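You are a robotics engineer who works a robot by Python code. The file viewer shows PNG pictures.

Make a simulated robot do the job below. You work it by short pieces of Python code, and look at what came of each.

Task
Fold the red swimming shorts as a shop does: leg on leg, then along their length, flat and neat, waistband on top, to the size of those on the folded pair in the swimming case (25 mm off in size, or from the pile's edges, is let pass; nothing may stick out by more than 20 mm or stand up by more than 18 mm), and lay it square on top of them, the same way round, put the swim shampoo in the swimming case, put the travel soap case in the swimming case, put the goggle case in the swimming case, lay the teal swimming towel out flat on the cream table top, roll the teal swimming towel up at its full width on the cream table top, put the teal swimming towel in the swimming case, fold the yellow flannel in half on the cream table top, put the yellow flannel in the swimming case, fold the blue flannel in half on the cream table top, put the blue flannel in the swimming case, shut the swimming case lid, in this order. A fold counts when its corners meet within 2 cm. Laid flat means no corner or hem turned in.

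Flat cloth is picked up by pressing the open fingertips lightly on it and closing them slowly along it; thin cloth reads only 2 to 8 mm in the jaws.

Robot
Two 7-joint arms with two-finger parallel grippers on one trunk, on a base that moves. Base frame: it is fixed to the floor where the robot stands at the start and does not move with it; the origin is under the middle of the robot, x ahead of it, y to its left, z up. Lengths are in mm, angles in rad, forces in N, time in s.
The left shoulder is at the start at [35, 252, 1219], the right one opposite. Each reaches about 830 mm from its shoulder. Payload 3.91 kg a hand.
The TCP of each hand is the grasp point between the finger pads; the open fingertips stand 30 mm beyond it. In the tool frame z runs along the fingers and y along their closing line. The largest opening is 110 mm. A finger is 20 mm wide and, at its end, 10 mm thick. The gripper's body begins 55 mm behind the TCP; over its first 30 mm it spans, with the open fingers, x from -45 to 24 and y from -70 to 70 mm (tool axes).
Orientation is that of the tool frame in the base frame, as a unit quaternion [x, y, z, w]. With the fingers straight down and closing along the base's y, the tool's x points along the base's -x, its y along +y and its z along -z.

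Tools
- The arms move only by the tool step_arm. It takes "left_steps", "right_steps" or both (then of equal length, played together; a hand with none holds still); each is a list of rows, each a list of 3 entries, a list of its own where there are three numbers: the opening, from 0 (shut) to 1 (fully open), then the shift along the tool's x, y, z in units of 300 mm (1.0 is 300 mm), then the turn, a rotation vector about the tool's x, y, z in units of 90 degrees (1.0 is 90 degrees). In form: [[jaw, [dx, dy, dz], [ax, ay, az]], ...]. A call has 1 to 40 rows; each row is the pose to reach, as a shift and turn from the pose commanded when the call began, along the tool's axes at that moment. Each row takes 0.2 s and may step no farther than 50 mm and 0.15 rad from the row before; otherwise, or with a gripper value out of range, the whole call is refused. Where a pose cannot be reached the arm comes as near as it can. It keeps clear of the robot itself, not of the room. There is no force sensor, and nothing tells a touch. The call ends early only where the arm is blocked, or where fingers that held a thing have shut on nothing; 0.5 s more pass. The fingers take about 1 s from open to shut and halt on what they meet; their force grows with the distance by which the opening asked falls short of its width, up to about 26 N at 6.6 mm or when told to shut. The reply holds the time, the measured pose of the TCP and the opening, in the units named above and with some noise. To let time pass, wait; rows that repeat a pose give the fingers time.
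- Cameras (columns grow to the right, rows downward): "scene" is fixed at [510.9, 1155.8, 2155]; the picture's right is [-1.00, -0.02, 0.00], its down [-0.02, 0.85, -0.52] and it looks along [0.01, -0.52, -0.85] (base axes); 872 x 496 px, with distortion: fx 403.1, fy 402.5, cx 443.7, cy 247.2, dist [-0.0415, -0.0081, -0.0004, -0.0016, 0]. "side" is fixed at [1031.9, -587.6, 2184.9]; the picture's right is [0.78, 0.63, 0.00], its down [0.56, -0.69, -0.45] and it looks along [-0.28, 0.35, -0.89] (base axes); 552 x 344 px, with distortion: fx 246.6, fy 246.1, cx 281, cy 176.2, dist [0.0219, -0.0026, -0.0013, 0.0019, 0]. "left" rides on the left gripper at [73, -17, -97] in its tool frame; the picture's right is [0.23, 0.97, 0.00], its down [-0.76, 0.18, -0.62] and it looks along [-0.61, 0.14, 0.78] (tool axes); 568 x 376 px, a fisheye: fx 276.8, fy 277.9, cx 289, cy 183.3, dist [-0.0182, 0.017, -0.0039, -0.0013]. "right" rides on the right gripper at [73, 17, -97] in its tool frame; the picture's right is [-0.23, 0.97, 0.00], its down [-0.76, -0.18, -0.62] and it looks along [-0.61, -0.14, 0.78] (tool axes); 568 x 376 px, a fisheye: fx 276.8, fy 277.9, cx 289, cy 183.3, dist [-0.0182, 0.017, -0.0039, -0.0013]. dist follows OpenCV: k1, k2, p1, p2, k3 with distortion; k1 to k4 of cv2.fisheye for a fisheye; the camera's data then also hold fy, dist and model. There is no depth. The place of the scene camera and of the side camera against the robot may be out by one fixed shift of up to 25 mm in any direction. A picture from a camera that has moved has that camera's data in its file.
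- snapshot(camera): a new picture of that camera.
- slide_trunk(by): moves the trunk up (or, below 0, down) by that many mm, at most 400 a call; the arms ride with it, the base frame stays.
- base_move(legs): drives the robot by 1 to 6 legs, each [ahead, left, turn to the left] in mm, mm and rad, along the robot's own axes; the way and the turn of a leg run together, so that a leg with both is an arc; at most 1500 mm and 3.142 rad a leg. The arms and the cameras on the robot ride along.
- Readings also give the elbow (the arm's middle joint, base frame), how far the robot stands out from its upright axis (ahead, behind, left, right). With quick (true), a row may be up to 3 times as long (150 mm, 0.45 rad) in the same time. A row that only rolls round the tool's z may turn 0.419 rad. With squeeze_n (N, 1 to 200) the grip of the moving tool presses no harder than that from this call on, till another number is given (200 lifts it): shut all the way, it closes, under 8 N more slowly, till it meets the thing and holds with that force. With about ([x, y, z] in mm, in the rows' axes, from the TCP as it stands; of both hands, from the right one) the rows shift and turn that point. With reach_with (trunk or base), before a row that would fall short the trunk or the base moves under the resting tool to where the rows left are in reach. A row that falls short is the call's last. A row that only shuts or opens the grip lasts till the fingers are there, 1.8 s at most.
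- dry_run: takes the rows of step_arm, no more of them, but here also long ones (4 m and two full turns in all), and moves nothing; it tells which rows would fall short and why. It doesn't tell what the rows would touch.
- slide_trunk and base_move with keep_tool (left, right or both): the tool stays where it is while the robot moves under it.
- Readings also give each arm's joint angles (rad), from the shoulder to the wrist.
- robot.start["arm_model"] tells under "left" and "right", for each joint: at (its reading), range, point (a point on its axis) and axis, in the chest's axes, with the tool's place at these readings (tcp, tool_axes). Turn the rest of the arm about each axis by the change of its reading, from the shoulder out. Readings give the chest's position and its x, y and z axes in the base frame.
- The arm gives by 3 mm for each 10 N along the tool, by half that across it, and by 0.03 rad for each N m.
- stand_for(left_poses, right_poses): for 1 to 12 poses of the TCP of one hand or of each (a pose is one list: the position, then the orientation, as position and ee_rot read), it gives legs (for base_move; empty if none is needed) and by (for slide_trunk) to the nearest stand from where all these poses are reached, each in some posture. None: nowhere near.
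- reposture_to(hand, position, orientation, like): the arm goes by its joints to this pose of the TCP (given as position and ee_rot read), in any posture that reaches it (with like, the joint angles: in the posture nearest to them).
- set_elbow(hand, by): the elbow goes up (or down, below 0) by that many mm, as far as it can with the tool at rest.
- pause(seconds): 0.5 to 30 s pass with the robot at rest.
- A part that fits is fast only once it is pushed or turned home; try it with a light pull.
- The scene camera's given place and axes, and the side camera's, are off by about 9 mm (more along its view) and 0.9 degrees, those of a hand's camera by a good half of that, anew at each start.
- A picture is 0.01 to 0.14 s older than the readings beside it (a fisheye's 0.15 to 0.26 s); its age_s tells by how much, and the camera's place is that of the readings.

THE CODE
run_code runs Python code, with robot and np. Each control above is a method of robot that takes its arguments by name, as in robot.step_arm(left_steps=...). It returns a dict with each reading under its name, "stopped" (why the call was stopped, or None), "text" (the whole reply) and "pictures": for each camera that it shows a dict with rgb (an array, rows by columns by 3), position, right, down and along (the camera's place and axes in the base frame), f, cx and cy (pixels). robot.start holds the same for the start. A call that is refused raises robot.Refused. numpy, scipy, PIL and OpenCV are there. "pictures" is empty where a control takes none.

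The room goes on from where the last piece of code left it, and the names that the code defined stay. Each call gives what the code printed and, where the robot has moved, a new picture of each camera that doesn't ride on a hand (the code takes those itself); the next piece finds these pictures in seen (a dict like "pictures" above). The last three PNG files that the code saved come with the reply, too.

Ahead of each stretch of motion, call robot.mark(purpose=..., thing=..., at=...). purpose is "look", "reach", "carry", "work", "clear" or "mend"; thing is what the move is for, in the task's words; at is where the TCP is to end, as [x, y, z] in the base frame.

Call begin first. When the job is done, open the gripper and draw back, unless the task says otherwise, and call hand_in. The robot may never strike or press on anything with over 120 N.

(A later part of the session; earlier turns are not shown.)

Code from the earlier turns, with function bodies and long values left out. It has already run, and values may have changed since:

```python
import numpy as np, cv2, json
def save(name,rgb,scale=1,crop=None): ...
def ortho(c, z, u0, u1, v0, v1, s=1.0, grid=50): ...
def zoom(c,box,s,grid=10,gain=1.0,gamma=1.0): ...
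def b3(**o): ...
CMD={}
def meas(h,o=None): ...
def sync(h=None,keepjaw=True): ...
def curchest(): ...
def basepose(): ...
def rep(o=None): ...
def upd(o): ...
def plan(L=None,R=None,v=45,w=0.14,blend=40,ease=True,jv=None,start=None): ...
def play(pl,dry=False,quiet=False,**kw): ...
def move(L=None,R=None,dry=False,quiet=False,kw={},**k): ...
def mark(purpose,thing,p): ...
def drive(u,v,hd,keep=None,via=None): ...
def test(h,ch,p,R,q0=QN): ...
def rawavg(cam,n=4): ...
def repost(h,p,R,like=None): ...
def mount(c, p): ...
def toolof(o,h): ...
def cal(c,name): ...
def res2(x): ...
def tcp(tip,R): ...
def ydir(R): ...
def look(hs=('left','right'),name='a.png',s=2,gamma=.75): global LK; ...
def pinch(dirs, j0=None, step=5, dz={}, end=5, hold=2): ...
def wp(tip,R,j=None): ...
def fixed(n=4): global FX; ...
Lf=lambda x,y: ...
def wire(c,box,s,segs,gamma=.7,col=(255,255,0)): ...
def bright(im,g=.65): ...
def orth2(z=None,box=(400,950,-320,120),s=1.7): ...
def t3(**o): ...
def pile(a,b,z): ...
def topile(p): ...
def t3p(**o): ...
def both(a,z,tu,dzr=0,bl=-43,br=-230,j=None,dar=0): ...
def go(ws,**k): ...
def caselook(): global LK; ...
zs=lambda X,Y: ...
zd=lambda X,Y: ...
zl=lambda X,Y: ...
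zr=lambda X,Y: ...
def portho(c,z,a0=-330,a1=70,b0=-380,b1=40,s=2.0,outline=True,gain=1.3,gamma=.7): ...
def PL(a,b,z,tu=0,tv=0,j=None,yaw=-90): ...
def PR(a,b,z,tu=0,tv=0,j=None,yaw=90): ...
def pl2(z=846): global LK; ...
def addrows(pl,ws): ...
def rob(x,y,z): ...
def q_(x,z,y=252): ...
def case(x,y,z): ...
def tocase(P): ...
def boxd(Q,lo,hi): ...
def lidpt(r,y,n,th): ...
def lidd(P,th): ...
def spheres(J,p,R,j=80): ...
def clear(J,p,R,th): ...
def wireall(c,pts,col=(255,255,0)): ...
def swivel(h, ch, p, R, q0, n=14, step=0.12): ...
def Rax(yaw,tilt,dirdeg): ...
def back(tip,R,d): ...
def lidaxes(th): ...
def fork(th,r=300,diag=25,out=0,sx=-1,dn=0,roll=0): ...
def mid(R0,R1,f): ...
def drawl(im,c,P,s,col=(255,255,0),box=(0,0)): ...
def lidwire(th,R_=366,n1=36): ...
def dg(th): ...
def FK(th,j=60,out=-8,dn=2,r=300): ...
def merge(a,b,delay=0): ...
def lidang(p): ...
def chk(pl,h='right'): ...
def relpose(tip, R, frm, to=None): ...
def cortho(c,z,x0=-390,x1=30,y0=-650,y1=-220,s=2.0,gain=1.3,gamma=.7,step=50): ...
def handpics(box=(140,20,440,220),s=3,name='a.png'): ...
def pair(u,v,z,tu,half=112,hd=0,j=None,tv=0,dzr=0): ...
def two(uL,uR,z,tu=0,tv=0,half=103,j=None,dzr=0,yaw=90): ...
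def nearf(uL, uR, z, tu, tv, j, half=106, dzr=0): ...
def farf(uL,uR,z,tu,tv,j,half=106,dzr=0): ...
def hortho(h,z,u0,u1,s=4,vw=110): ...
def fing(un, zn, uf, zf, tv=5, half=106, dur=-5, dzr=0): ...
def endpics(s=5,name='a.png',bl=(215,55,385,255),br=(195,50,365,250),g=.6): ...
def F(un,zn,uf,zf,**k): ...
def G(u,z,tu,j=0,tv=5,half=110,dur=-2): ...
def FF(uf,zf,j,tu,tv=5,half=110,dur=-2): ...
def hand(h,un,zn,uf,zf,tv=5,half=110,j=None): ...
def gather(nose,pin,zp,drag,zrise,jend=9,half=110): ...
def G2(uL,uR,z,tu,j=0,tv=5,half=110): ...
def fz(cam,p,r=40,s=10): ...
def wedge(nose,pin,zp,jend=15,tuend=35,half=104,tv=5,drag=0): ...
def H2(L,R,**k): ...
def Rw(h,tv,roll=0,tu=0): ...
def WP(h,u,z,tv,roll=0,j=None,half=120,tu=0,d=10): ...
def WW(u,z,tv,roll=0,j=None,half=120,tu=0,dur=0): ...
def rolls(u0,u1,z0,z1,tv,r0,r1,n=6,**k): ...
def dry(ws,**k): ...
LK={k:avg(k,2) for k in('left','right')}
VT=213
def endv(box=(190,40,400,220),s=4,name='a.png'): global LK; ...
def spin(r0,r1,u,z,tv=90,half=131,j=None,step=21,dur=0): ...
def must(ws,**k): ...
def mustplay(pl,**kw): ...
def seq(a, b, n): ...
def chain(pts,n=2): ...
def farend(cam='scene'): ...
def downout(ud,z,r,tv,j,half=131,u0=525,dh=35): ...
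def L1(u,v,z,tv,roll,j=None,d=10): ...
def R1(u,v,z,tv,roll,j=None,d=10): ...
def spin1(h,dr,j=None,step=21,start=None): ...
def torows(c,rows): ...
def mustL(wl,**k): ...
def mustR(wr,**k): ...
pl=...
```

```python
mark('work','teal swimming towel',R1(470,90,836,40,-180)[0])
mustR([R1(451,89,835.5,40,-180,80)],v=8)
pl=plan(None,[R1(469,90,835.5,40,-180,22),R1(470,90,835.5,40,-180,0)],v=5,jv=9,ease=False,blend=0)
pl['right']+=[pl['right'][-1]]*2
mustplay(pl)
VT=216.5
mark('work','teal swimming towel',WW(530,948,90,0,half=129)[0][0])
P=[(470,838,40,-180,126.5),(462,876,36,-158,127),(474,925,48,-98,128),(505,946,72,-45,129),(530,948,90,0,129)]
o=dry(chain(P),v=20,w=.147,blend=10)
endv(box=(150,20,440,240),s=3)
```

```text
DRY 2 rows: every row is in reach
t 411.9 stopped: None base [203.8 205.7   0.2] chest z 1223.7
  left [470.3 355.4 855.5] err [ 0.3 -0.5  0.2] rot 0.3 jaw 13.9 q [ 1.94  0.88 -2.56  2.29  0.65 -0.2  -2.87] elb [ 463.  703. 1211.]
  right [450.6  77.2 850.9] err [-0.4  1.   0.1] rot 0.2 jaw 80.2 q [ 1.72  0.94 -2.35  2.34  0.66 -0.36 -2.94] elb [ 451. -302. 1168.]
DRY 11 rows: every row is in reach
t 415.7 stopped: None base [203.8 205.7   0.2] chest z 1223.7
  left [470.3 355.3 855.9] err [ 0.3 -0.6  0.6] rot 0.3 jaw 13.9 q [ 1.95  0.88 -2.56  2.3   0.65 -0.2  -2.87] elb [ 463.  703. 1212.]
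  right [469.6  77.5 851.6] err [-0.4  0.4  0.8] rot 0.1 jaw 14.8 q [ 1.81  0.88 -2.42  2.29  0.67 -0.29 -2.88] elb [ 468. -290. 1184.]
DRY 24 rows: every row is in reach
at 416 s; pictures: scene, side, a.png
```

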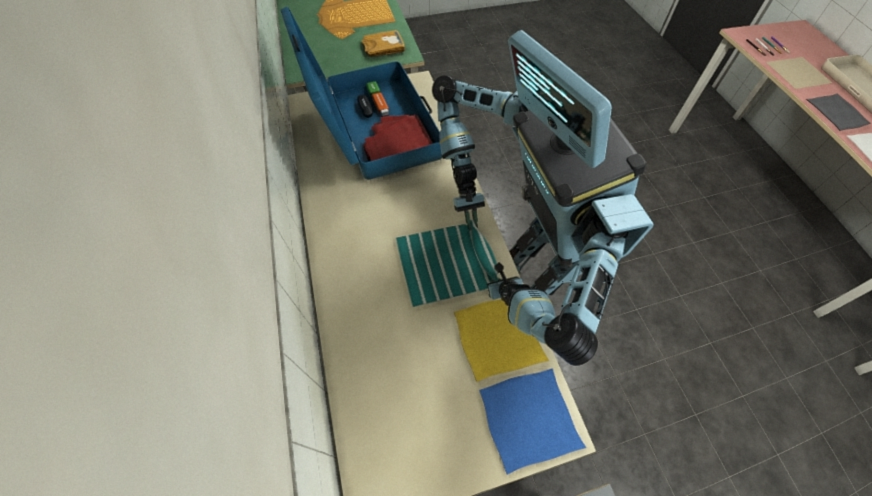

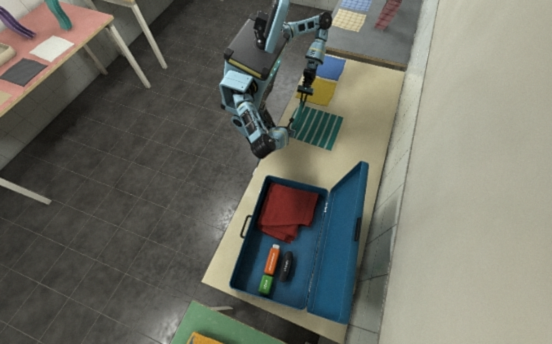

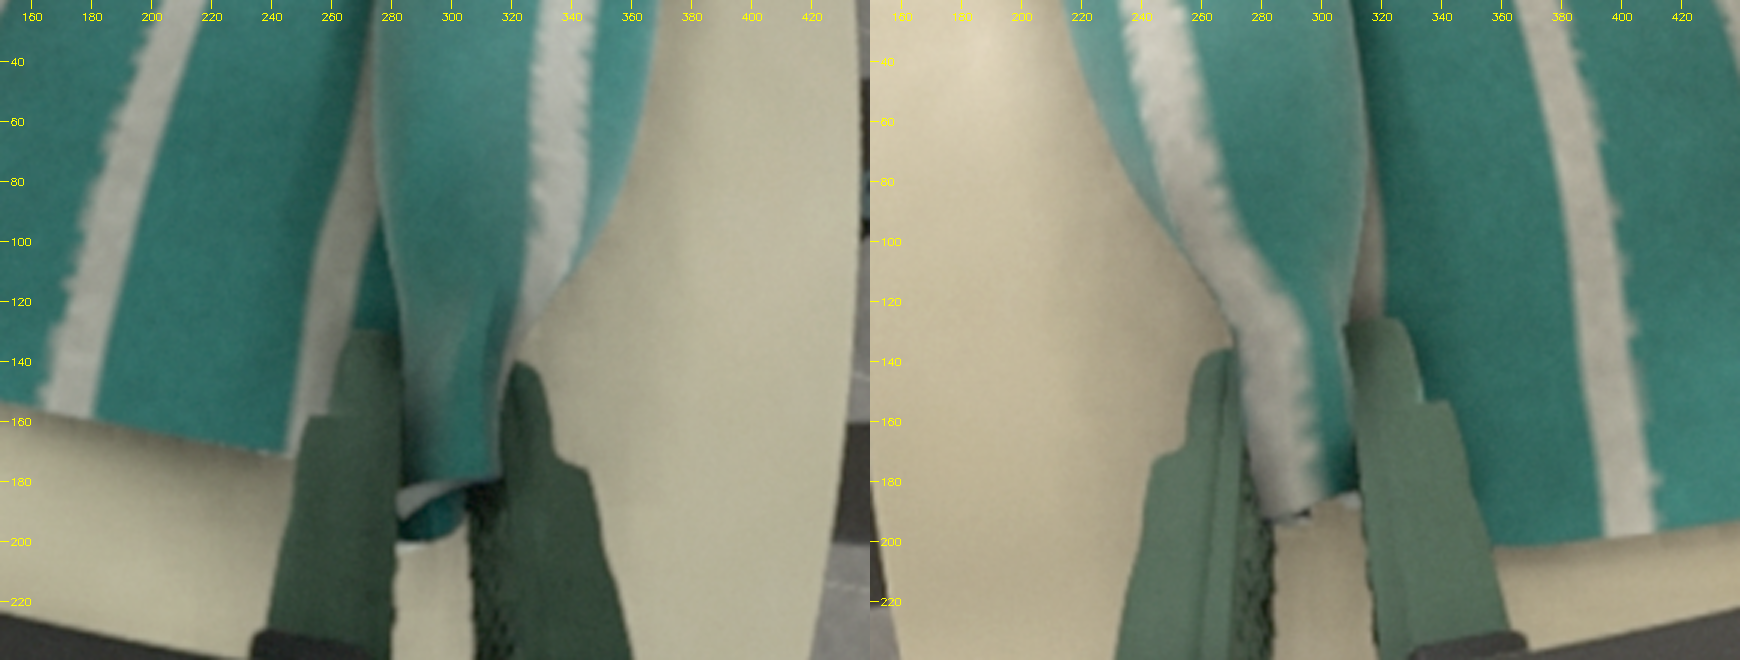

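```python
print(rep())
```

```text
t 415.7 stopped: None base [203.8 205.7   0.2] chest z 1223.7
  left [470.3 355.3 855.9] err [ 0.3 -0.6  0.6] rot 0.3 jaw 13.9 q [ 1.95  0.88 -2.56  2.3   0.65 -0.2  -2.87] elb [ 463.  703. 1212.]
  right [469.6  77.5 851.6] err [-0.4  0.4  0.8] rot 0.1 jaw 14.8 q [ 1.81  0.88 -2.42  2.29  0.67 -0.29 -2.88] elb [ 468. -290. 1184.]
None
at 416 s; pictures: none, as the robot has not moved
```

```python
fixed(3);endv(box=(150,20,450,260),s=3,name='a.png')
save('b.png',ortho(FX['scene'],821,360,900,-100,520,s=1.5,grid=50))
print(farend())
```

```text
781.0
at 416 s; pictures: a.png, b.png
```

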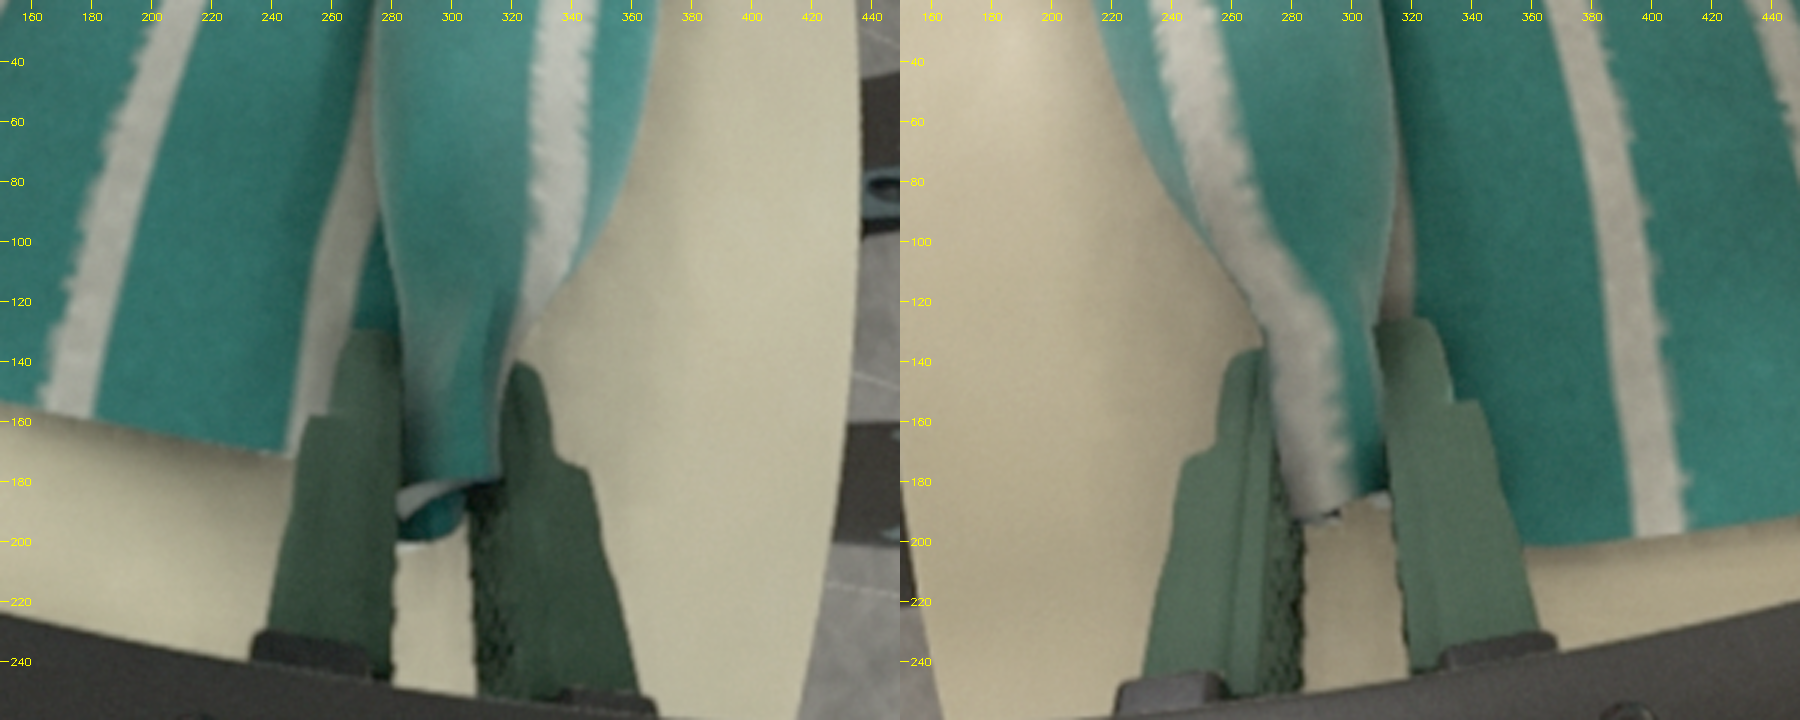

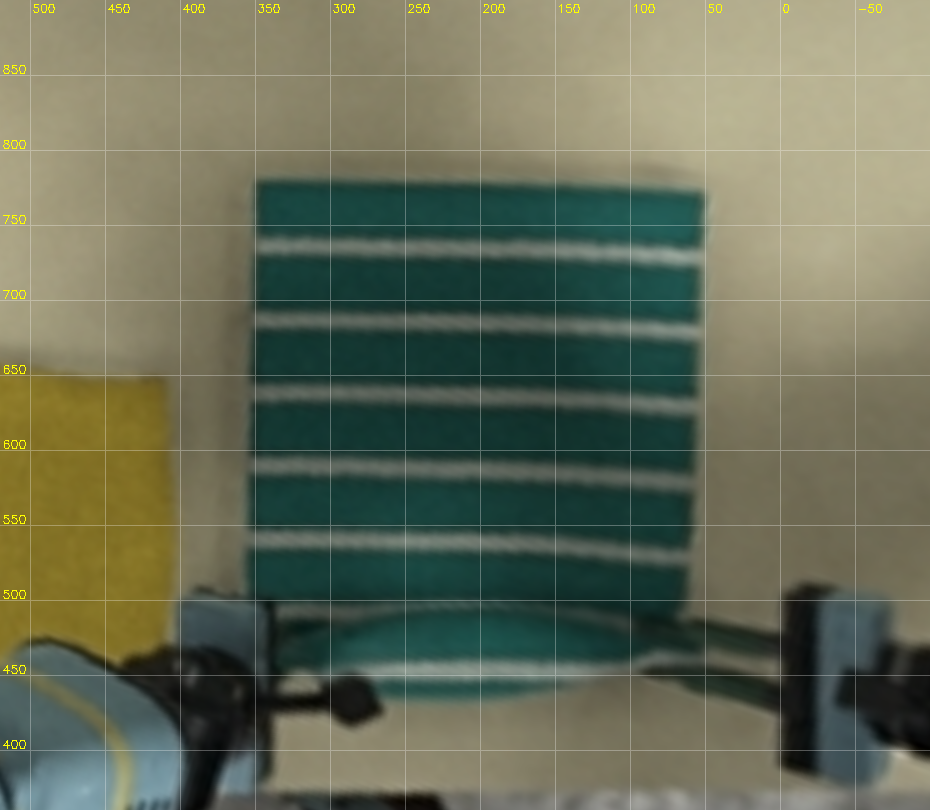

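```python
mark('work','teal swimming towel',(530,VT,948))
P=[(470,838,40,-180,126.5),(462,876,36,-158,127),(474,925,48,-98,128),(505,946,72,-45,129),(530,948,90,0,129)]
must(chain(P),v=20,w=.147,blend=10)
mustplay(spin(0,275,0,0))
fixed(3);endv(box=(150,20,450,260),s=3,name='a.png')
save('b.png',np.hstack([fz('scene',(560,VT,880),r=70,s=6),fz('side',(560,VT,880),r=70,s=6)]))
print(farend())
```

```text
DRY 24 rows: every row is in reach
t 421.1 stopped: None base [203.8 205.7   0.2] chest z 1223.1
  left [530.8 365.1 948.6] err [ 0.8 -0.4  0.6] rot 0.3 jaw 10.2 q [ 0.65  1.1  -0.98  1.95  2.78 -0.83 -2.  ] elb [ 312.  742. 1061.]
  right [530.6  68.  947.9] err [ 0.6  0.5 -0.1] rot 0.2 jaw 10.7 q [ 0.63  1.05 -0.97  1.97  2.73 -0.77 -1.96] elb [ 320. -323. 1047.]
DRY 15 rows: every row is in reach
t 424.8 stopped: None base [203.8 205.6   0.2] chest z 1223.2
  left [530.5 364.6 948.8] err [ 0.5 -0.9  0.8] rot 0.1 jaw 9.5 q [ 0.53  1.05 -0.82  1.95  2.67 -0.86  2.9 ] elb [ 299.  735. 1044.]
  right [530.5  68.1 947.7] err [ 0.5  0.6 -0.3] rot 0.1 jaw 10.5 q [ 0.6   1.04 -0.93  1.97  2.71 -0.78  2.86] elb [ 316. -322. 1044.]
675.5
at 425 s; pictures: scene, side, a.png, b.png
```

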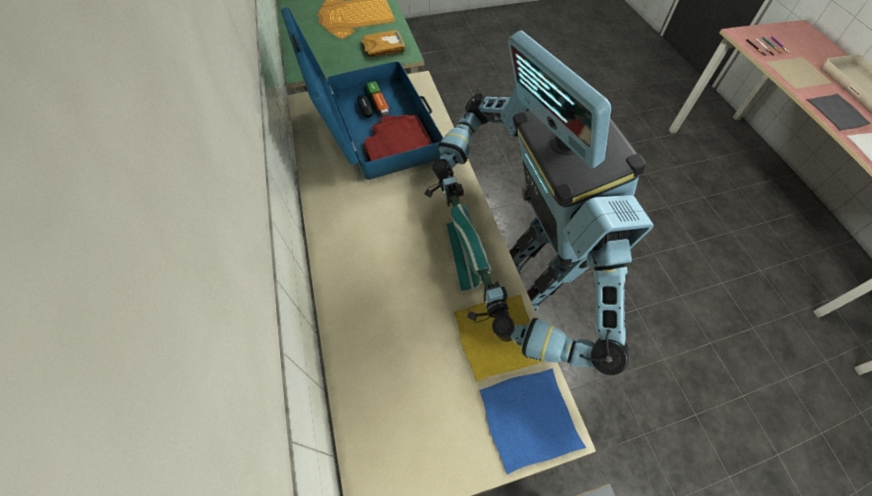

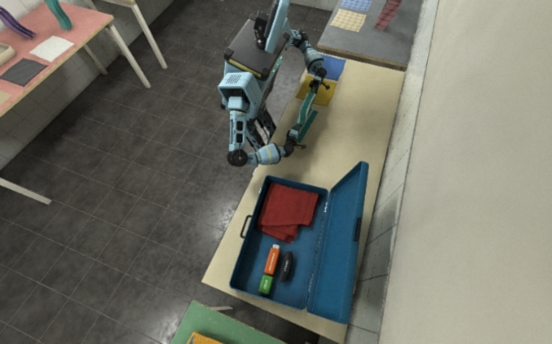

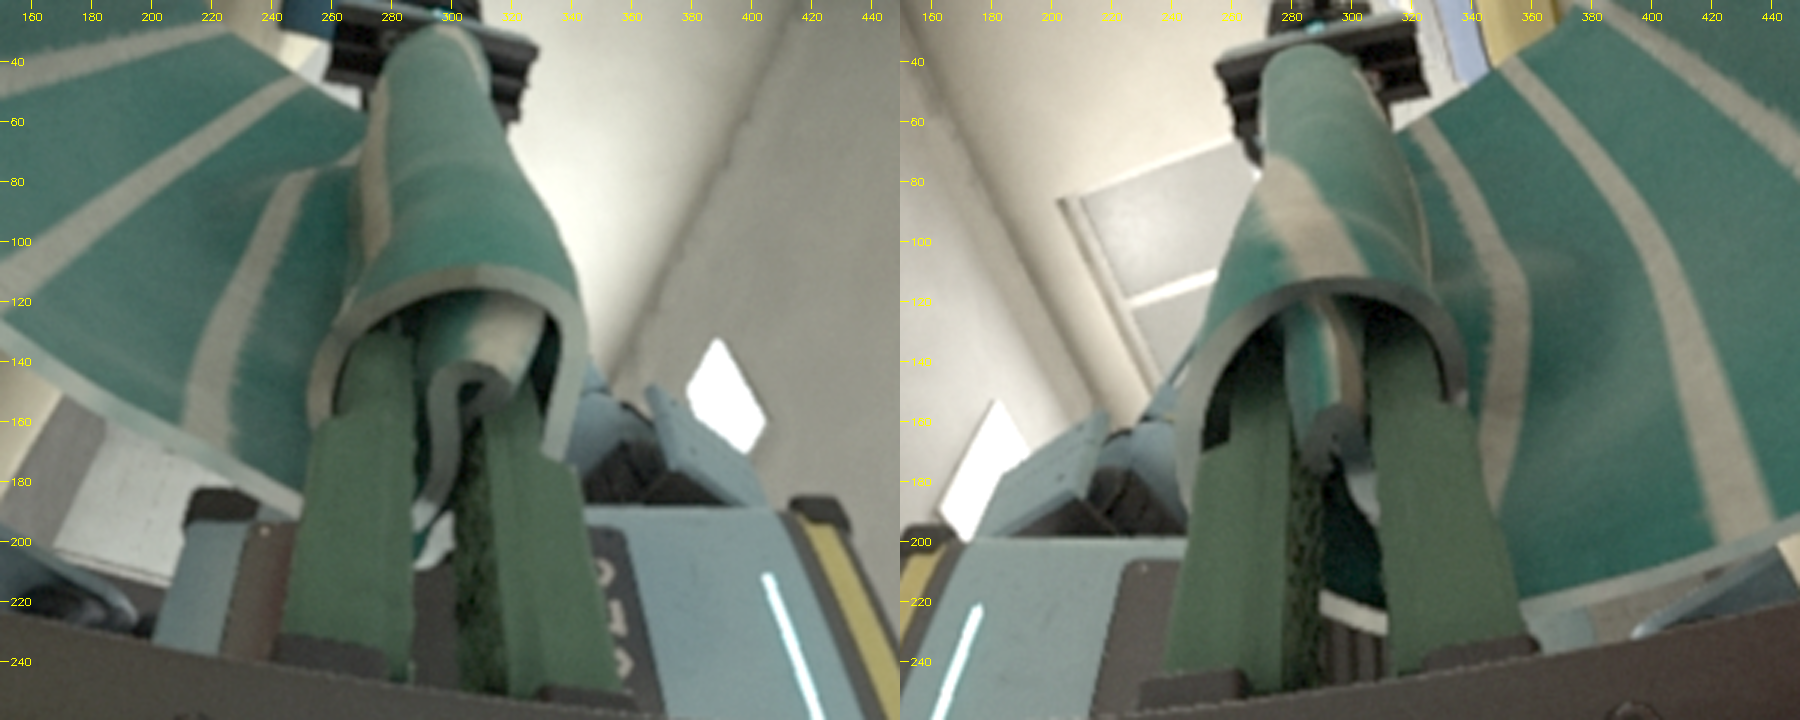

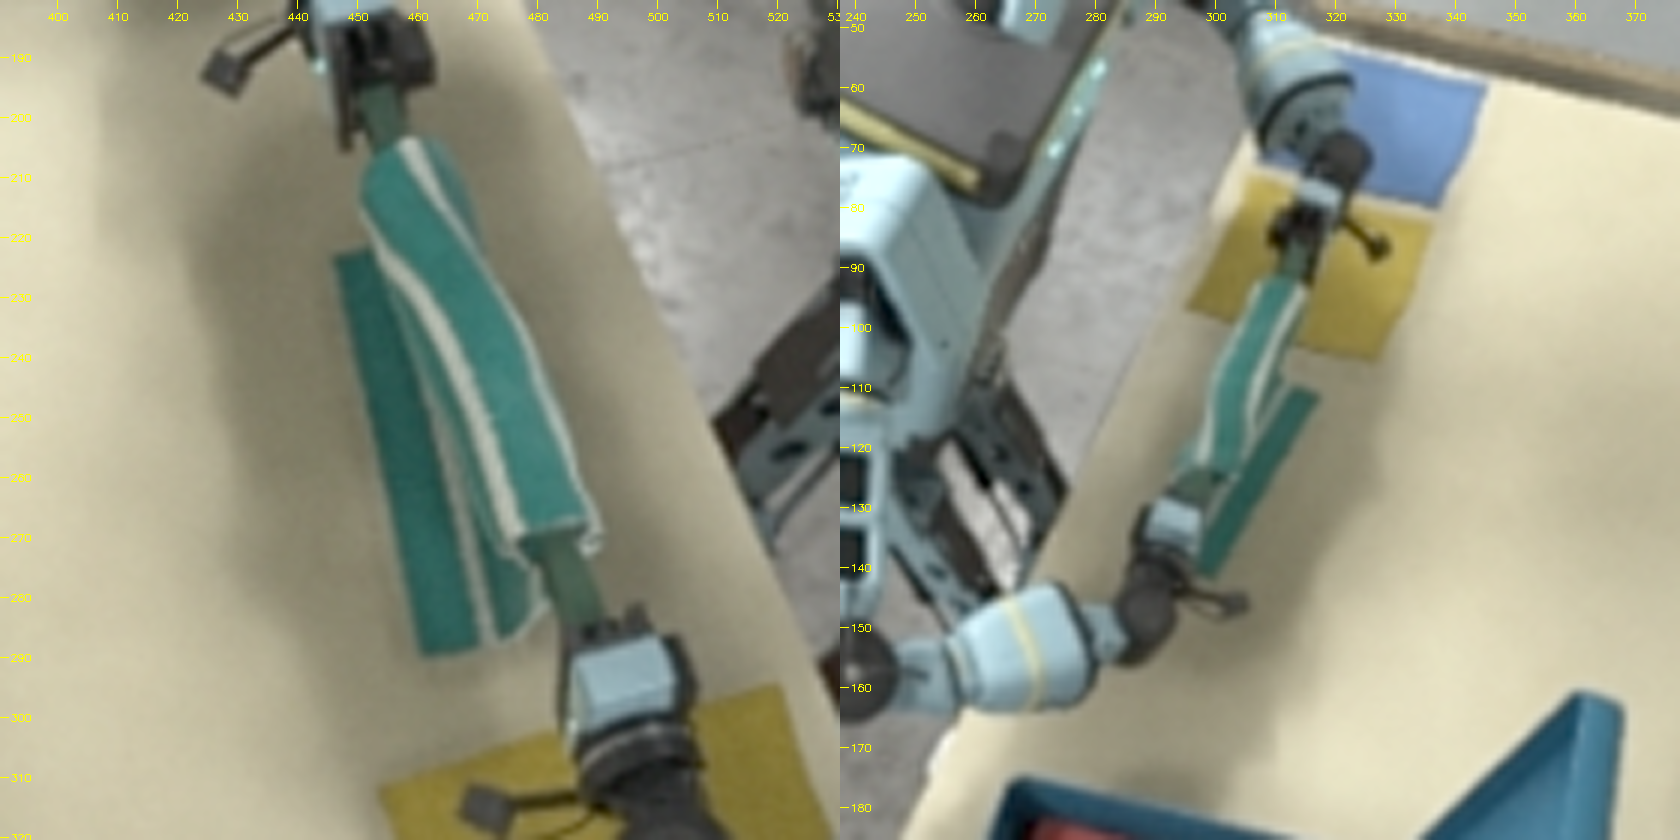

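```python
save('a.png',np.hstack([bright(ortho(FX['scene'],821,400,760,-20,450,s=2,grid=50)),bright(ortho(FX['side'],821,400,760,-20,450,s=2,grid=50))]))
save('b.png',np.hstack([zoom(LK[h],(0,0,568,376),1.6,grid=40,gamma=.7,gain=1.2) for h in LK]))
save('c.png',np.hstack([bright(ortho(FX['scene'],955,400,700,-20,450,s=2,grid=50)),bright(ortho(FX['side'],955,400,700,-20,450,s=2,grid=50))]))
```

```text
at 425 s; pictures: a.png, b.png, c.png
```

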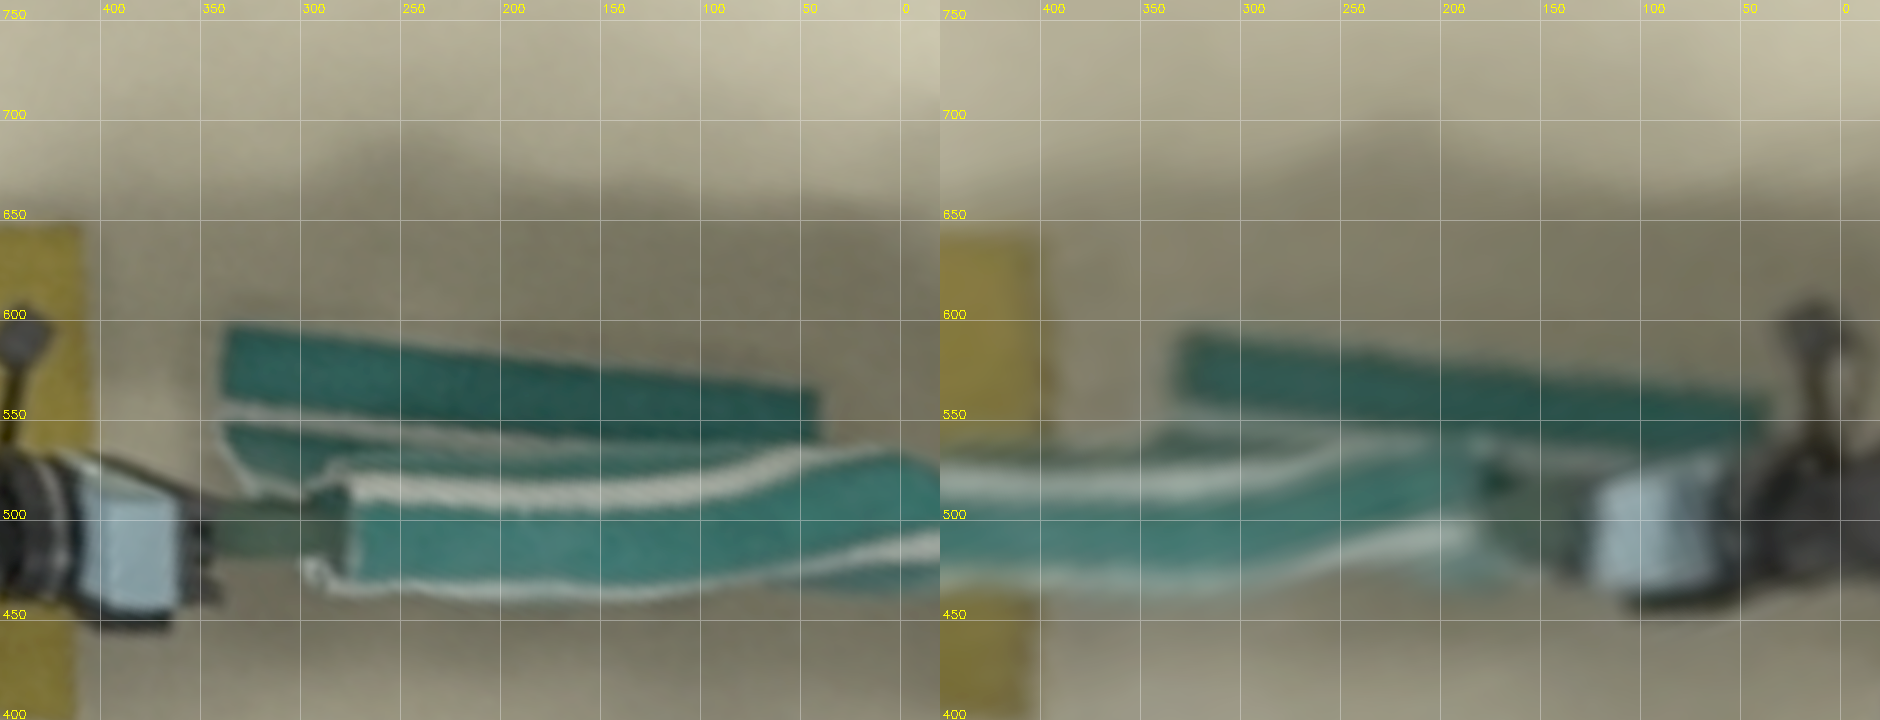

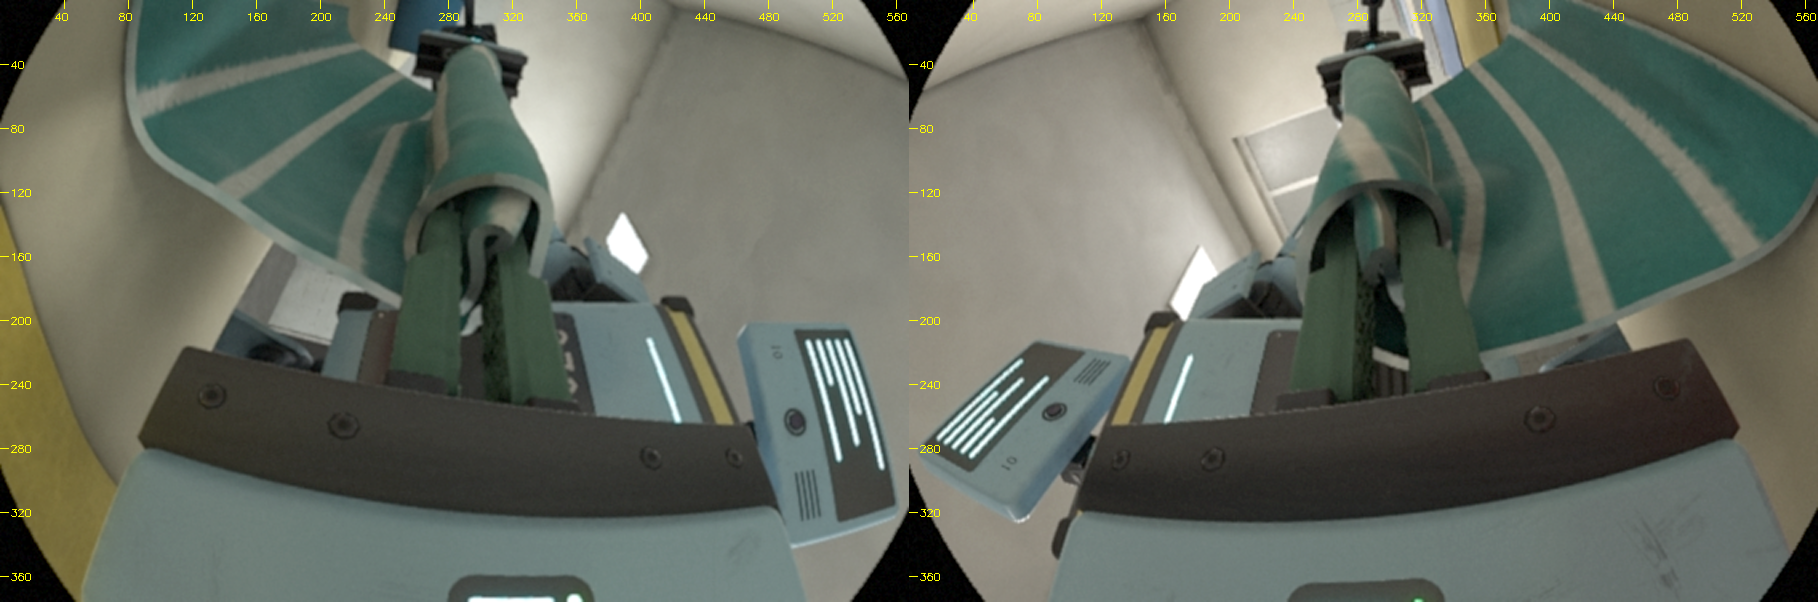

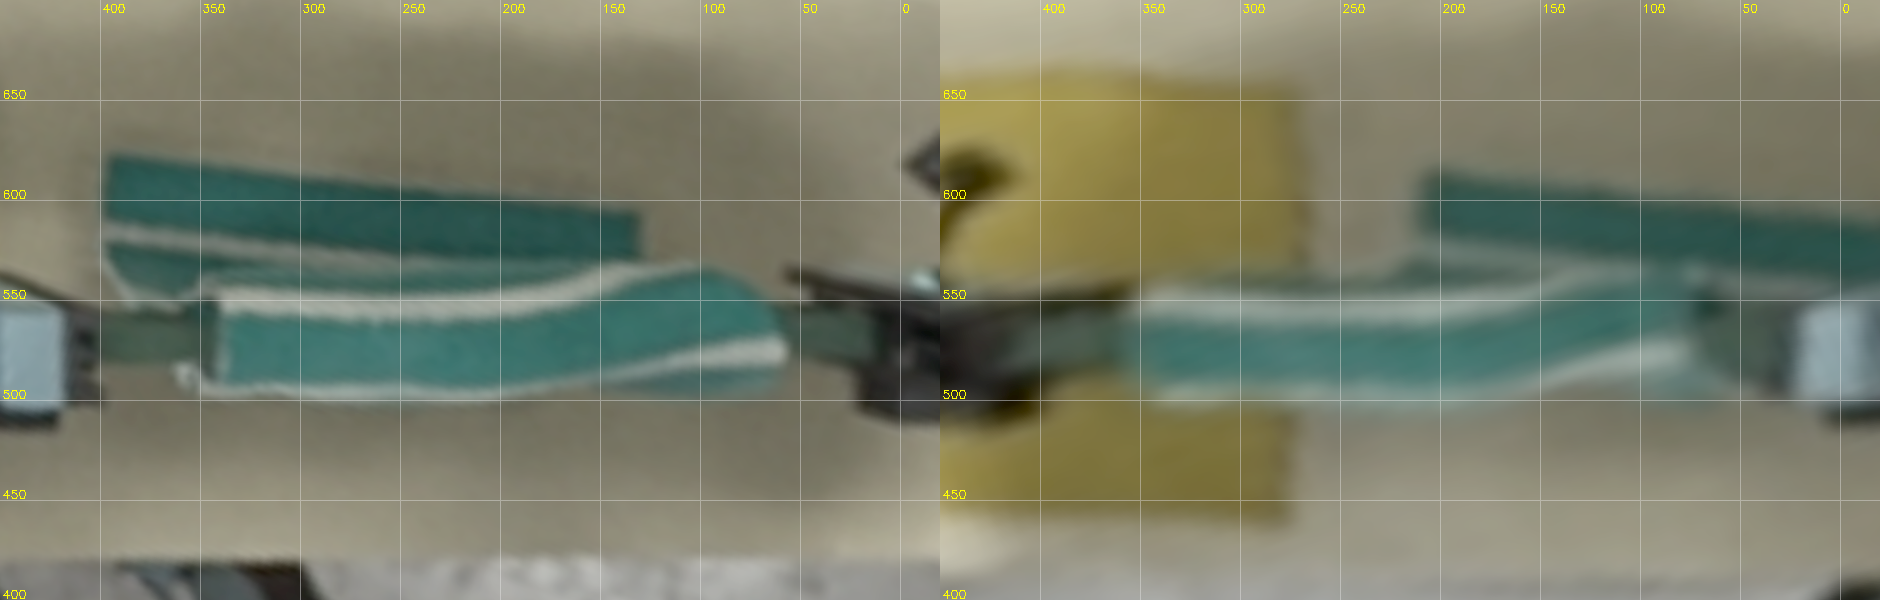

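```python
def drypl(pl):
    n=len(next(iter(pl.values())));idx=np.unique(np.linspace(0,n-1,min(n,40)).round().astype(int))
    return robot.dry_run(**{h+'_steps':torows(CMD[h],[x[i] for i in idx]) for h,x in pl.items()})['text']
for ud,tv,r in [(445,56,272),(450,56,272),(455,56,272),(445,58,268),(450,55,265),(462,55,272)]:
    down,out=downout(ud,847,r,tv,20,half=129,u0=530)
    ws=down+out
    pl=plan([w[0] for w in ws],[w[1] for w in ws],v=25,blend=10)
    print(ud,tv,r,drypl(pl)[:330])
```

```text
445 56 272 every row is in reach
450 56 272 every row is in reach
455 56 272 every row is in reach
445 58 268 every row is in reach
450 55 265 every row is in reach
462 55 272 every row is in reach
at 425 s; pictures: scene, side
```

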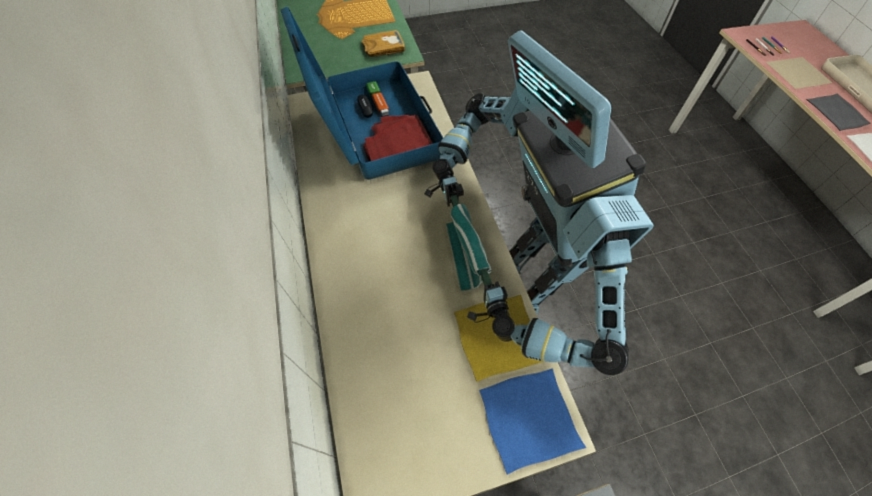

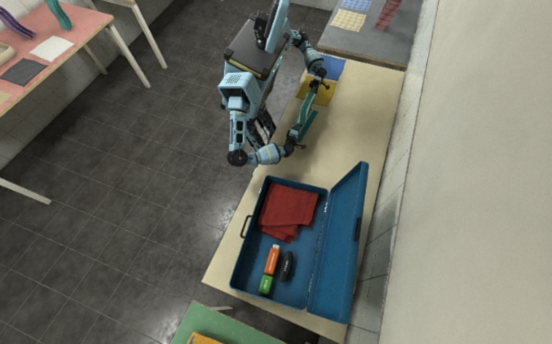

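```python
def dryrows(**hs):
    return robot.dry_run(**{h+'_steps':torows(CMD[h],x) for h,x in hs.items()})['text']
for ud in (442,450):
    down,out=downout(ud,847,272,55,20,half=129,u0=530)
    for i,h in enumerate(('left','right')):
        s=1 if i==0 else -1;F=L1 if i==0 else R1
        rows=[w[i] for w in down+out]
        rows=[(r[0],r[1],r[2] if r[2] is not None else 10) for r in rows]
        rows+=spin1(h,-60-237,80,step=40,start=rows[-1])
        v=VT+s*126
        rows+=[F(ud,v+s*33,890,37,-112,90),F(ud,v+s*8,880,38,-172,90),F(ud,v,838,40,-180,90),F(ud,v,838,40,-180,20),F(ud,v,876,36,-158,20),F(ud+14,v,925,48,-98,20),F(ud+45,v,946,72,-45,20),F(ud+70,v,948,90,0,20)]
        print(ud,h,len(rows),dryrows(**{h:rows})[:400])
```

```text
442 left 22 left hand would fall short: row 15, 16, 20, 21 (row 15: joint 4 at its end (1 is at the shoulder); short by 13.0 mm and 1.955 rad; another posture of the arm reaches the last pose; with reach_with the robot looks for a place from which the rows are in reach)
442 right 22 right hand would fall short: row 15, 16, 20, 21 (row 15: joint 4 at its end (1 is at the shoulder); short by 12.0 mm and 1.815 rad; another posture of the arm reaches the last pose; with reach_with the robot looks for a place from which the rows are in reach)
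450 left 22 left hand would fall short: row 15, 16, 20, 21 (row 15: joint 4 at its end (1 is at the shoulder); short by 12.0 mm and 1.693 rad; another posture of the arm reaches the last pose; with reach_with the robot looks for a place from which the rows are in reach)
450 right 22 right hand would fall short: row 15, 16, 20, 21 (row 15: joint 4 at its end (1 is at the shoulder); short by 10.0 mm and 1.536 rad; another posture of the arm reaches the last pose; with reach_with the robot looks for a place from which the rows are in reach)
at 425 s; pictures: scene, side
```

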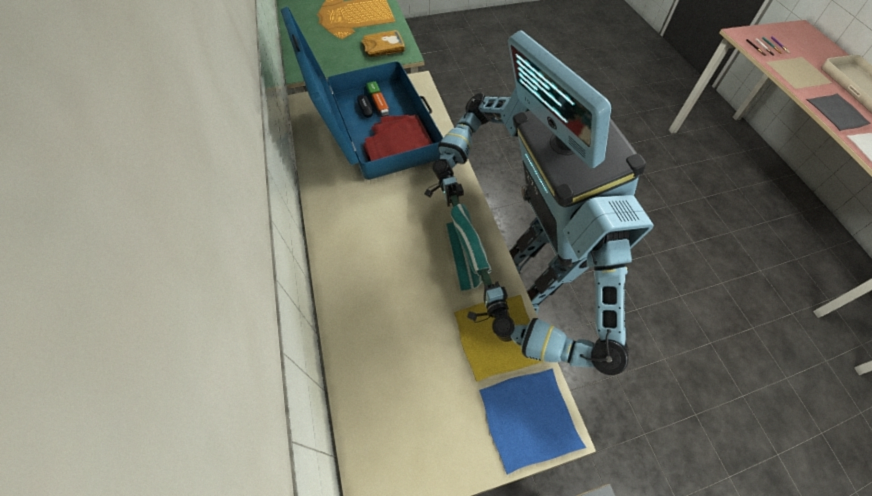

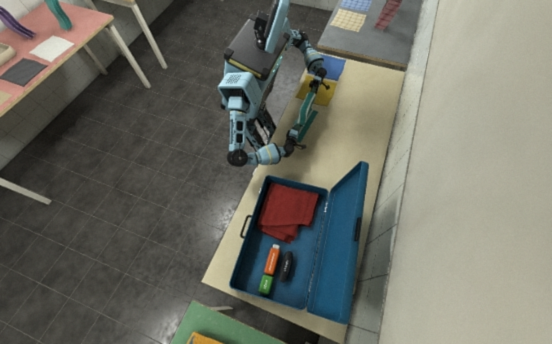

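```python
for ud in (442,448):
    down,out=downout(ud,847,272,55,20,half=129,u0=530)
    for i,h in enumerate(('left','right')):
        s=1 if i==0 else -1;F=L1 if i==0 else R1
        rows=[w[i] for w in down+out]
        rows=[(r[0],r[1],r[2] if r[2] is not None else 10) for r in rows]
        rows+=spin1(h,30-237,30,step=40,start=rows[-1])
        v=VT+s*126
        rows+=[F(ud,v+s*20,874,46,0,90),F(ud,v,838,42,0,90),F(ud+10,v,838,42,0,20),F(ud+14,v,876,50,20,20),F(ud+40,v,925,70,60,20),F(ud+70,v,945,90,100,20)]
        rows+=spin1(h,175,20,step=40,start=rows[-1])
        print(ud,h,len(rows),dryrows(**{h:rows})[:400])
```

```text
442 left 24 every row is in reach
442 right 24 every row is in reach
448 left 24 every row is in reach
448 right 24 every row is in reach
at 425 s; pictures: scene, side
```

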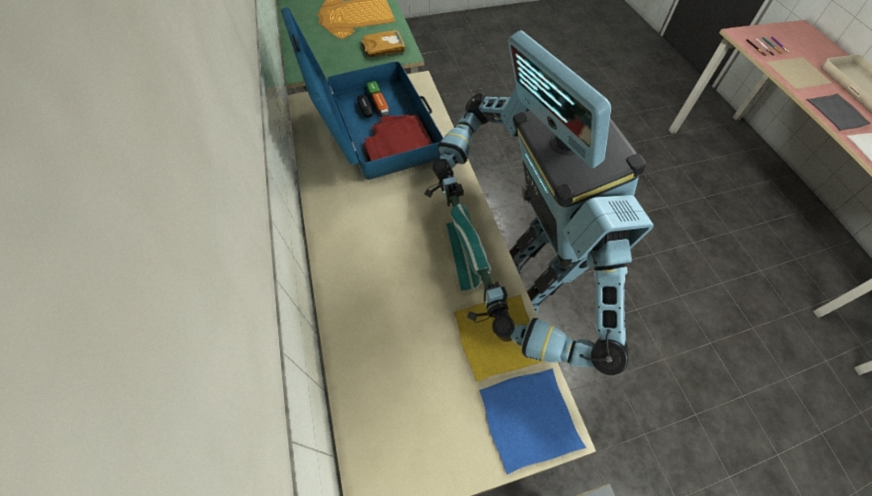

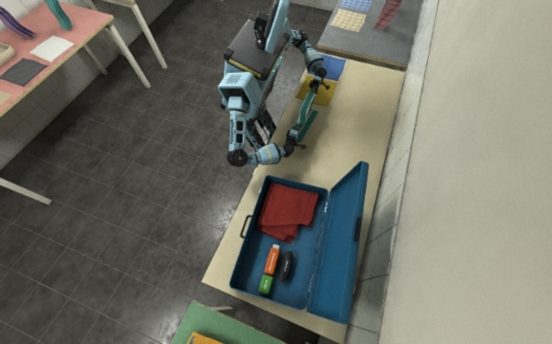

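```python
mark('work','teal swimming towel',(443,VT,847))
down,out=downout(443,847,272,55,20,half=128,u0=530)
must(down,v=24,blend=15)
fixed(3);endv(box=(130,10,470,280),s=2.6,name='a.png')
save('b.png',np.hstack([bright(ortho(FX['scene'],835,360,660,-20,450,s=2,grid=50)),bright(ortho(FX['side'],835,360,660,-20,450,s=2,grid=50))]))
```

```text
DRY 7 rows: every row is in reach
t 427.1 stopped: None base [203.8 205.7   0.2] chest z 1224.3
  left [442.8 360.  859.1] err [-0.2 -0.9  0.6] rot 0.4 jaw 9.5 q [ 1.65  1.12 -2.35  2.25  2.43 -0.11  3.  ] elb [ 391.  748. 1164.]
  right [443.2  73.3 859.4] err [0.2 1.2 0.9] rot 0.3 jaw 10.8 q [ 1.67  1.03 -2.39  2.27  2.46 -0.01  3.02] elb [ 421. -322. 1161.]
at 427 s; pictures: scene, side, a.png, b.png
```

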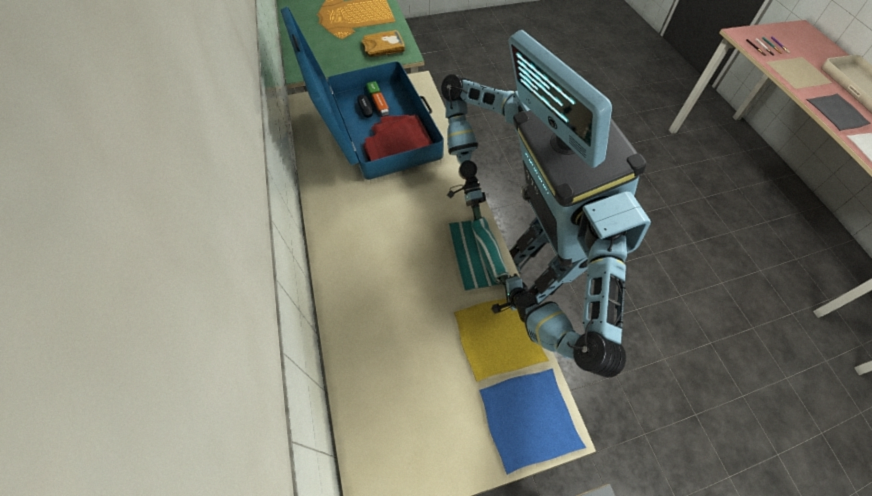

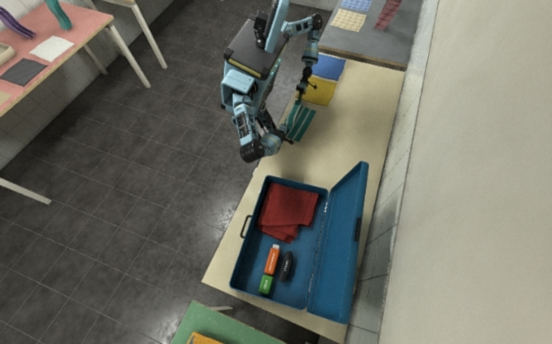

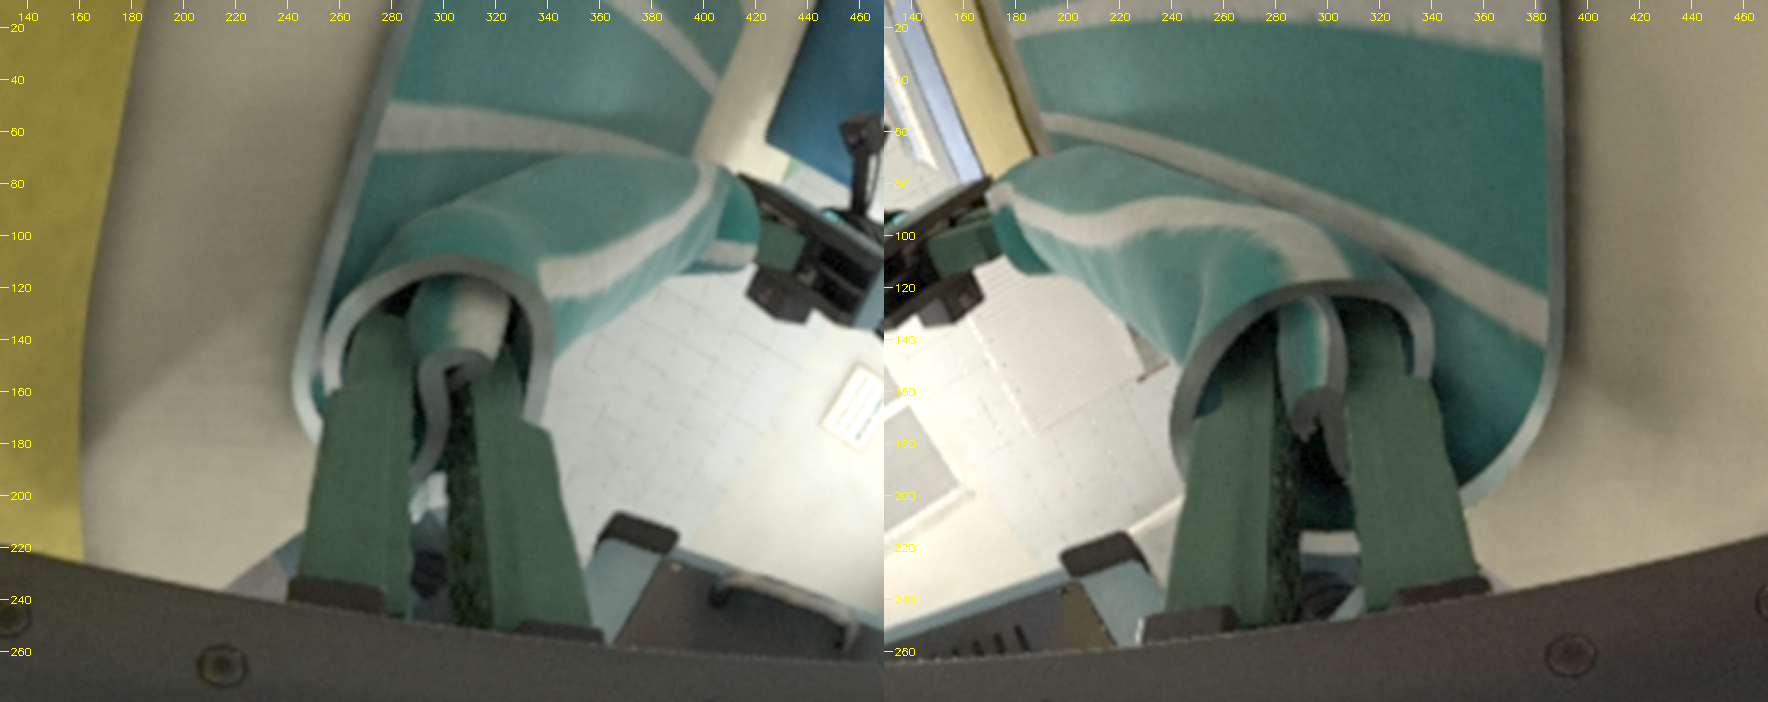

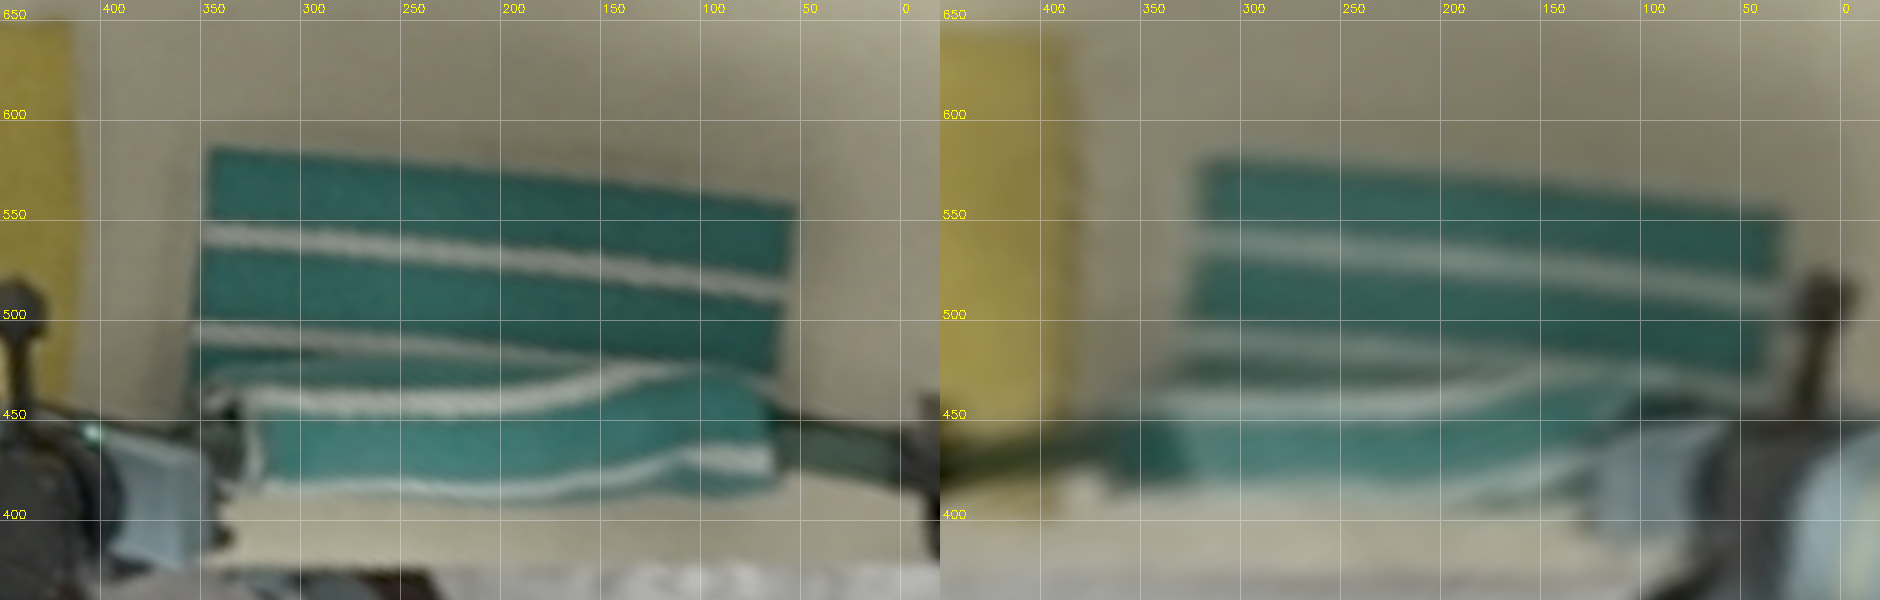

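```python
mark('clear','teal swimming towel',(443,VT+180,872))
o1=[WW(443,848,55,272,j=20,half=129)[0],WW(443,858,55,268,j=20,half=163)[0],WW(443,872,52,245,j=21,half=183)[0]]
mustL(o1,v=[8,18,24],blend=10,jv=8)
fixed(3);endv(box=(130,10,470,280),s=2.6,name='a.png')
save('b.png',np.hstack([bright(ortho(FX['scene'],835,360,660,-20,450,s=2,grid=50)),bright(ortho(FX['side'],835,360,660,-20,450,s=2,grid=50))]))
```

```text
DRY 9 rows: every row is in reach
t 429.4 stopped: None base [203.8 205.7   0.2] chest z 1223.8
  left [443.5 415.2 884.5] err [ 0.5 -0.1  0.2] rot 0.2 jaw 19.5 q [ 1.74  1.37 -2.31  2.29  2.13 -0.35  2.78] elb [ 321.  779. 1187.]
  right [443.1  72.9 859.5] err [0.1 0.8 1. ] rot 0.5 jaw 10.7 q [ 1.67  1.04 -2.4   2.27  2.46 -0.01  3.02] elb [ 421. -322. 1162.]
at 429 s; pictures: scene, side, a.png, b.png
```

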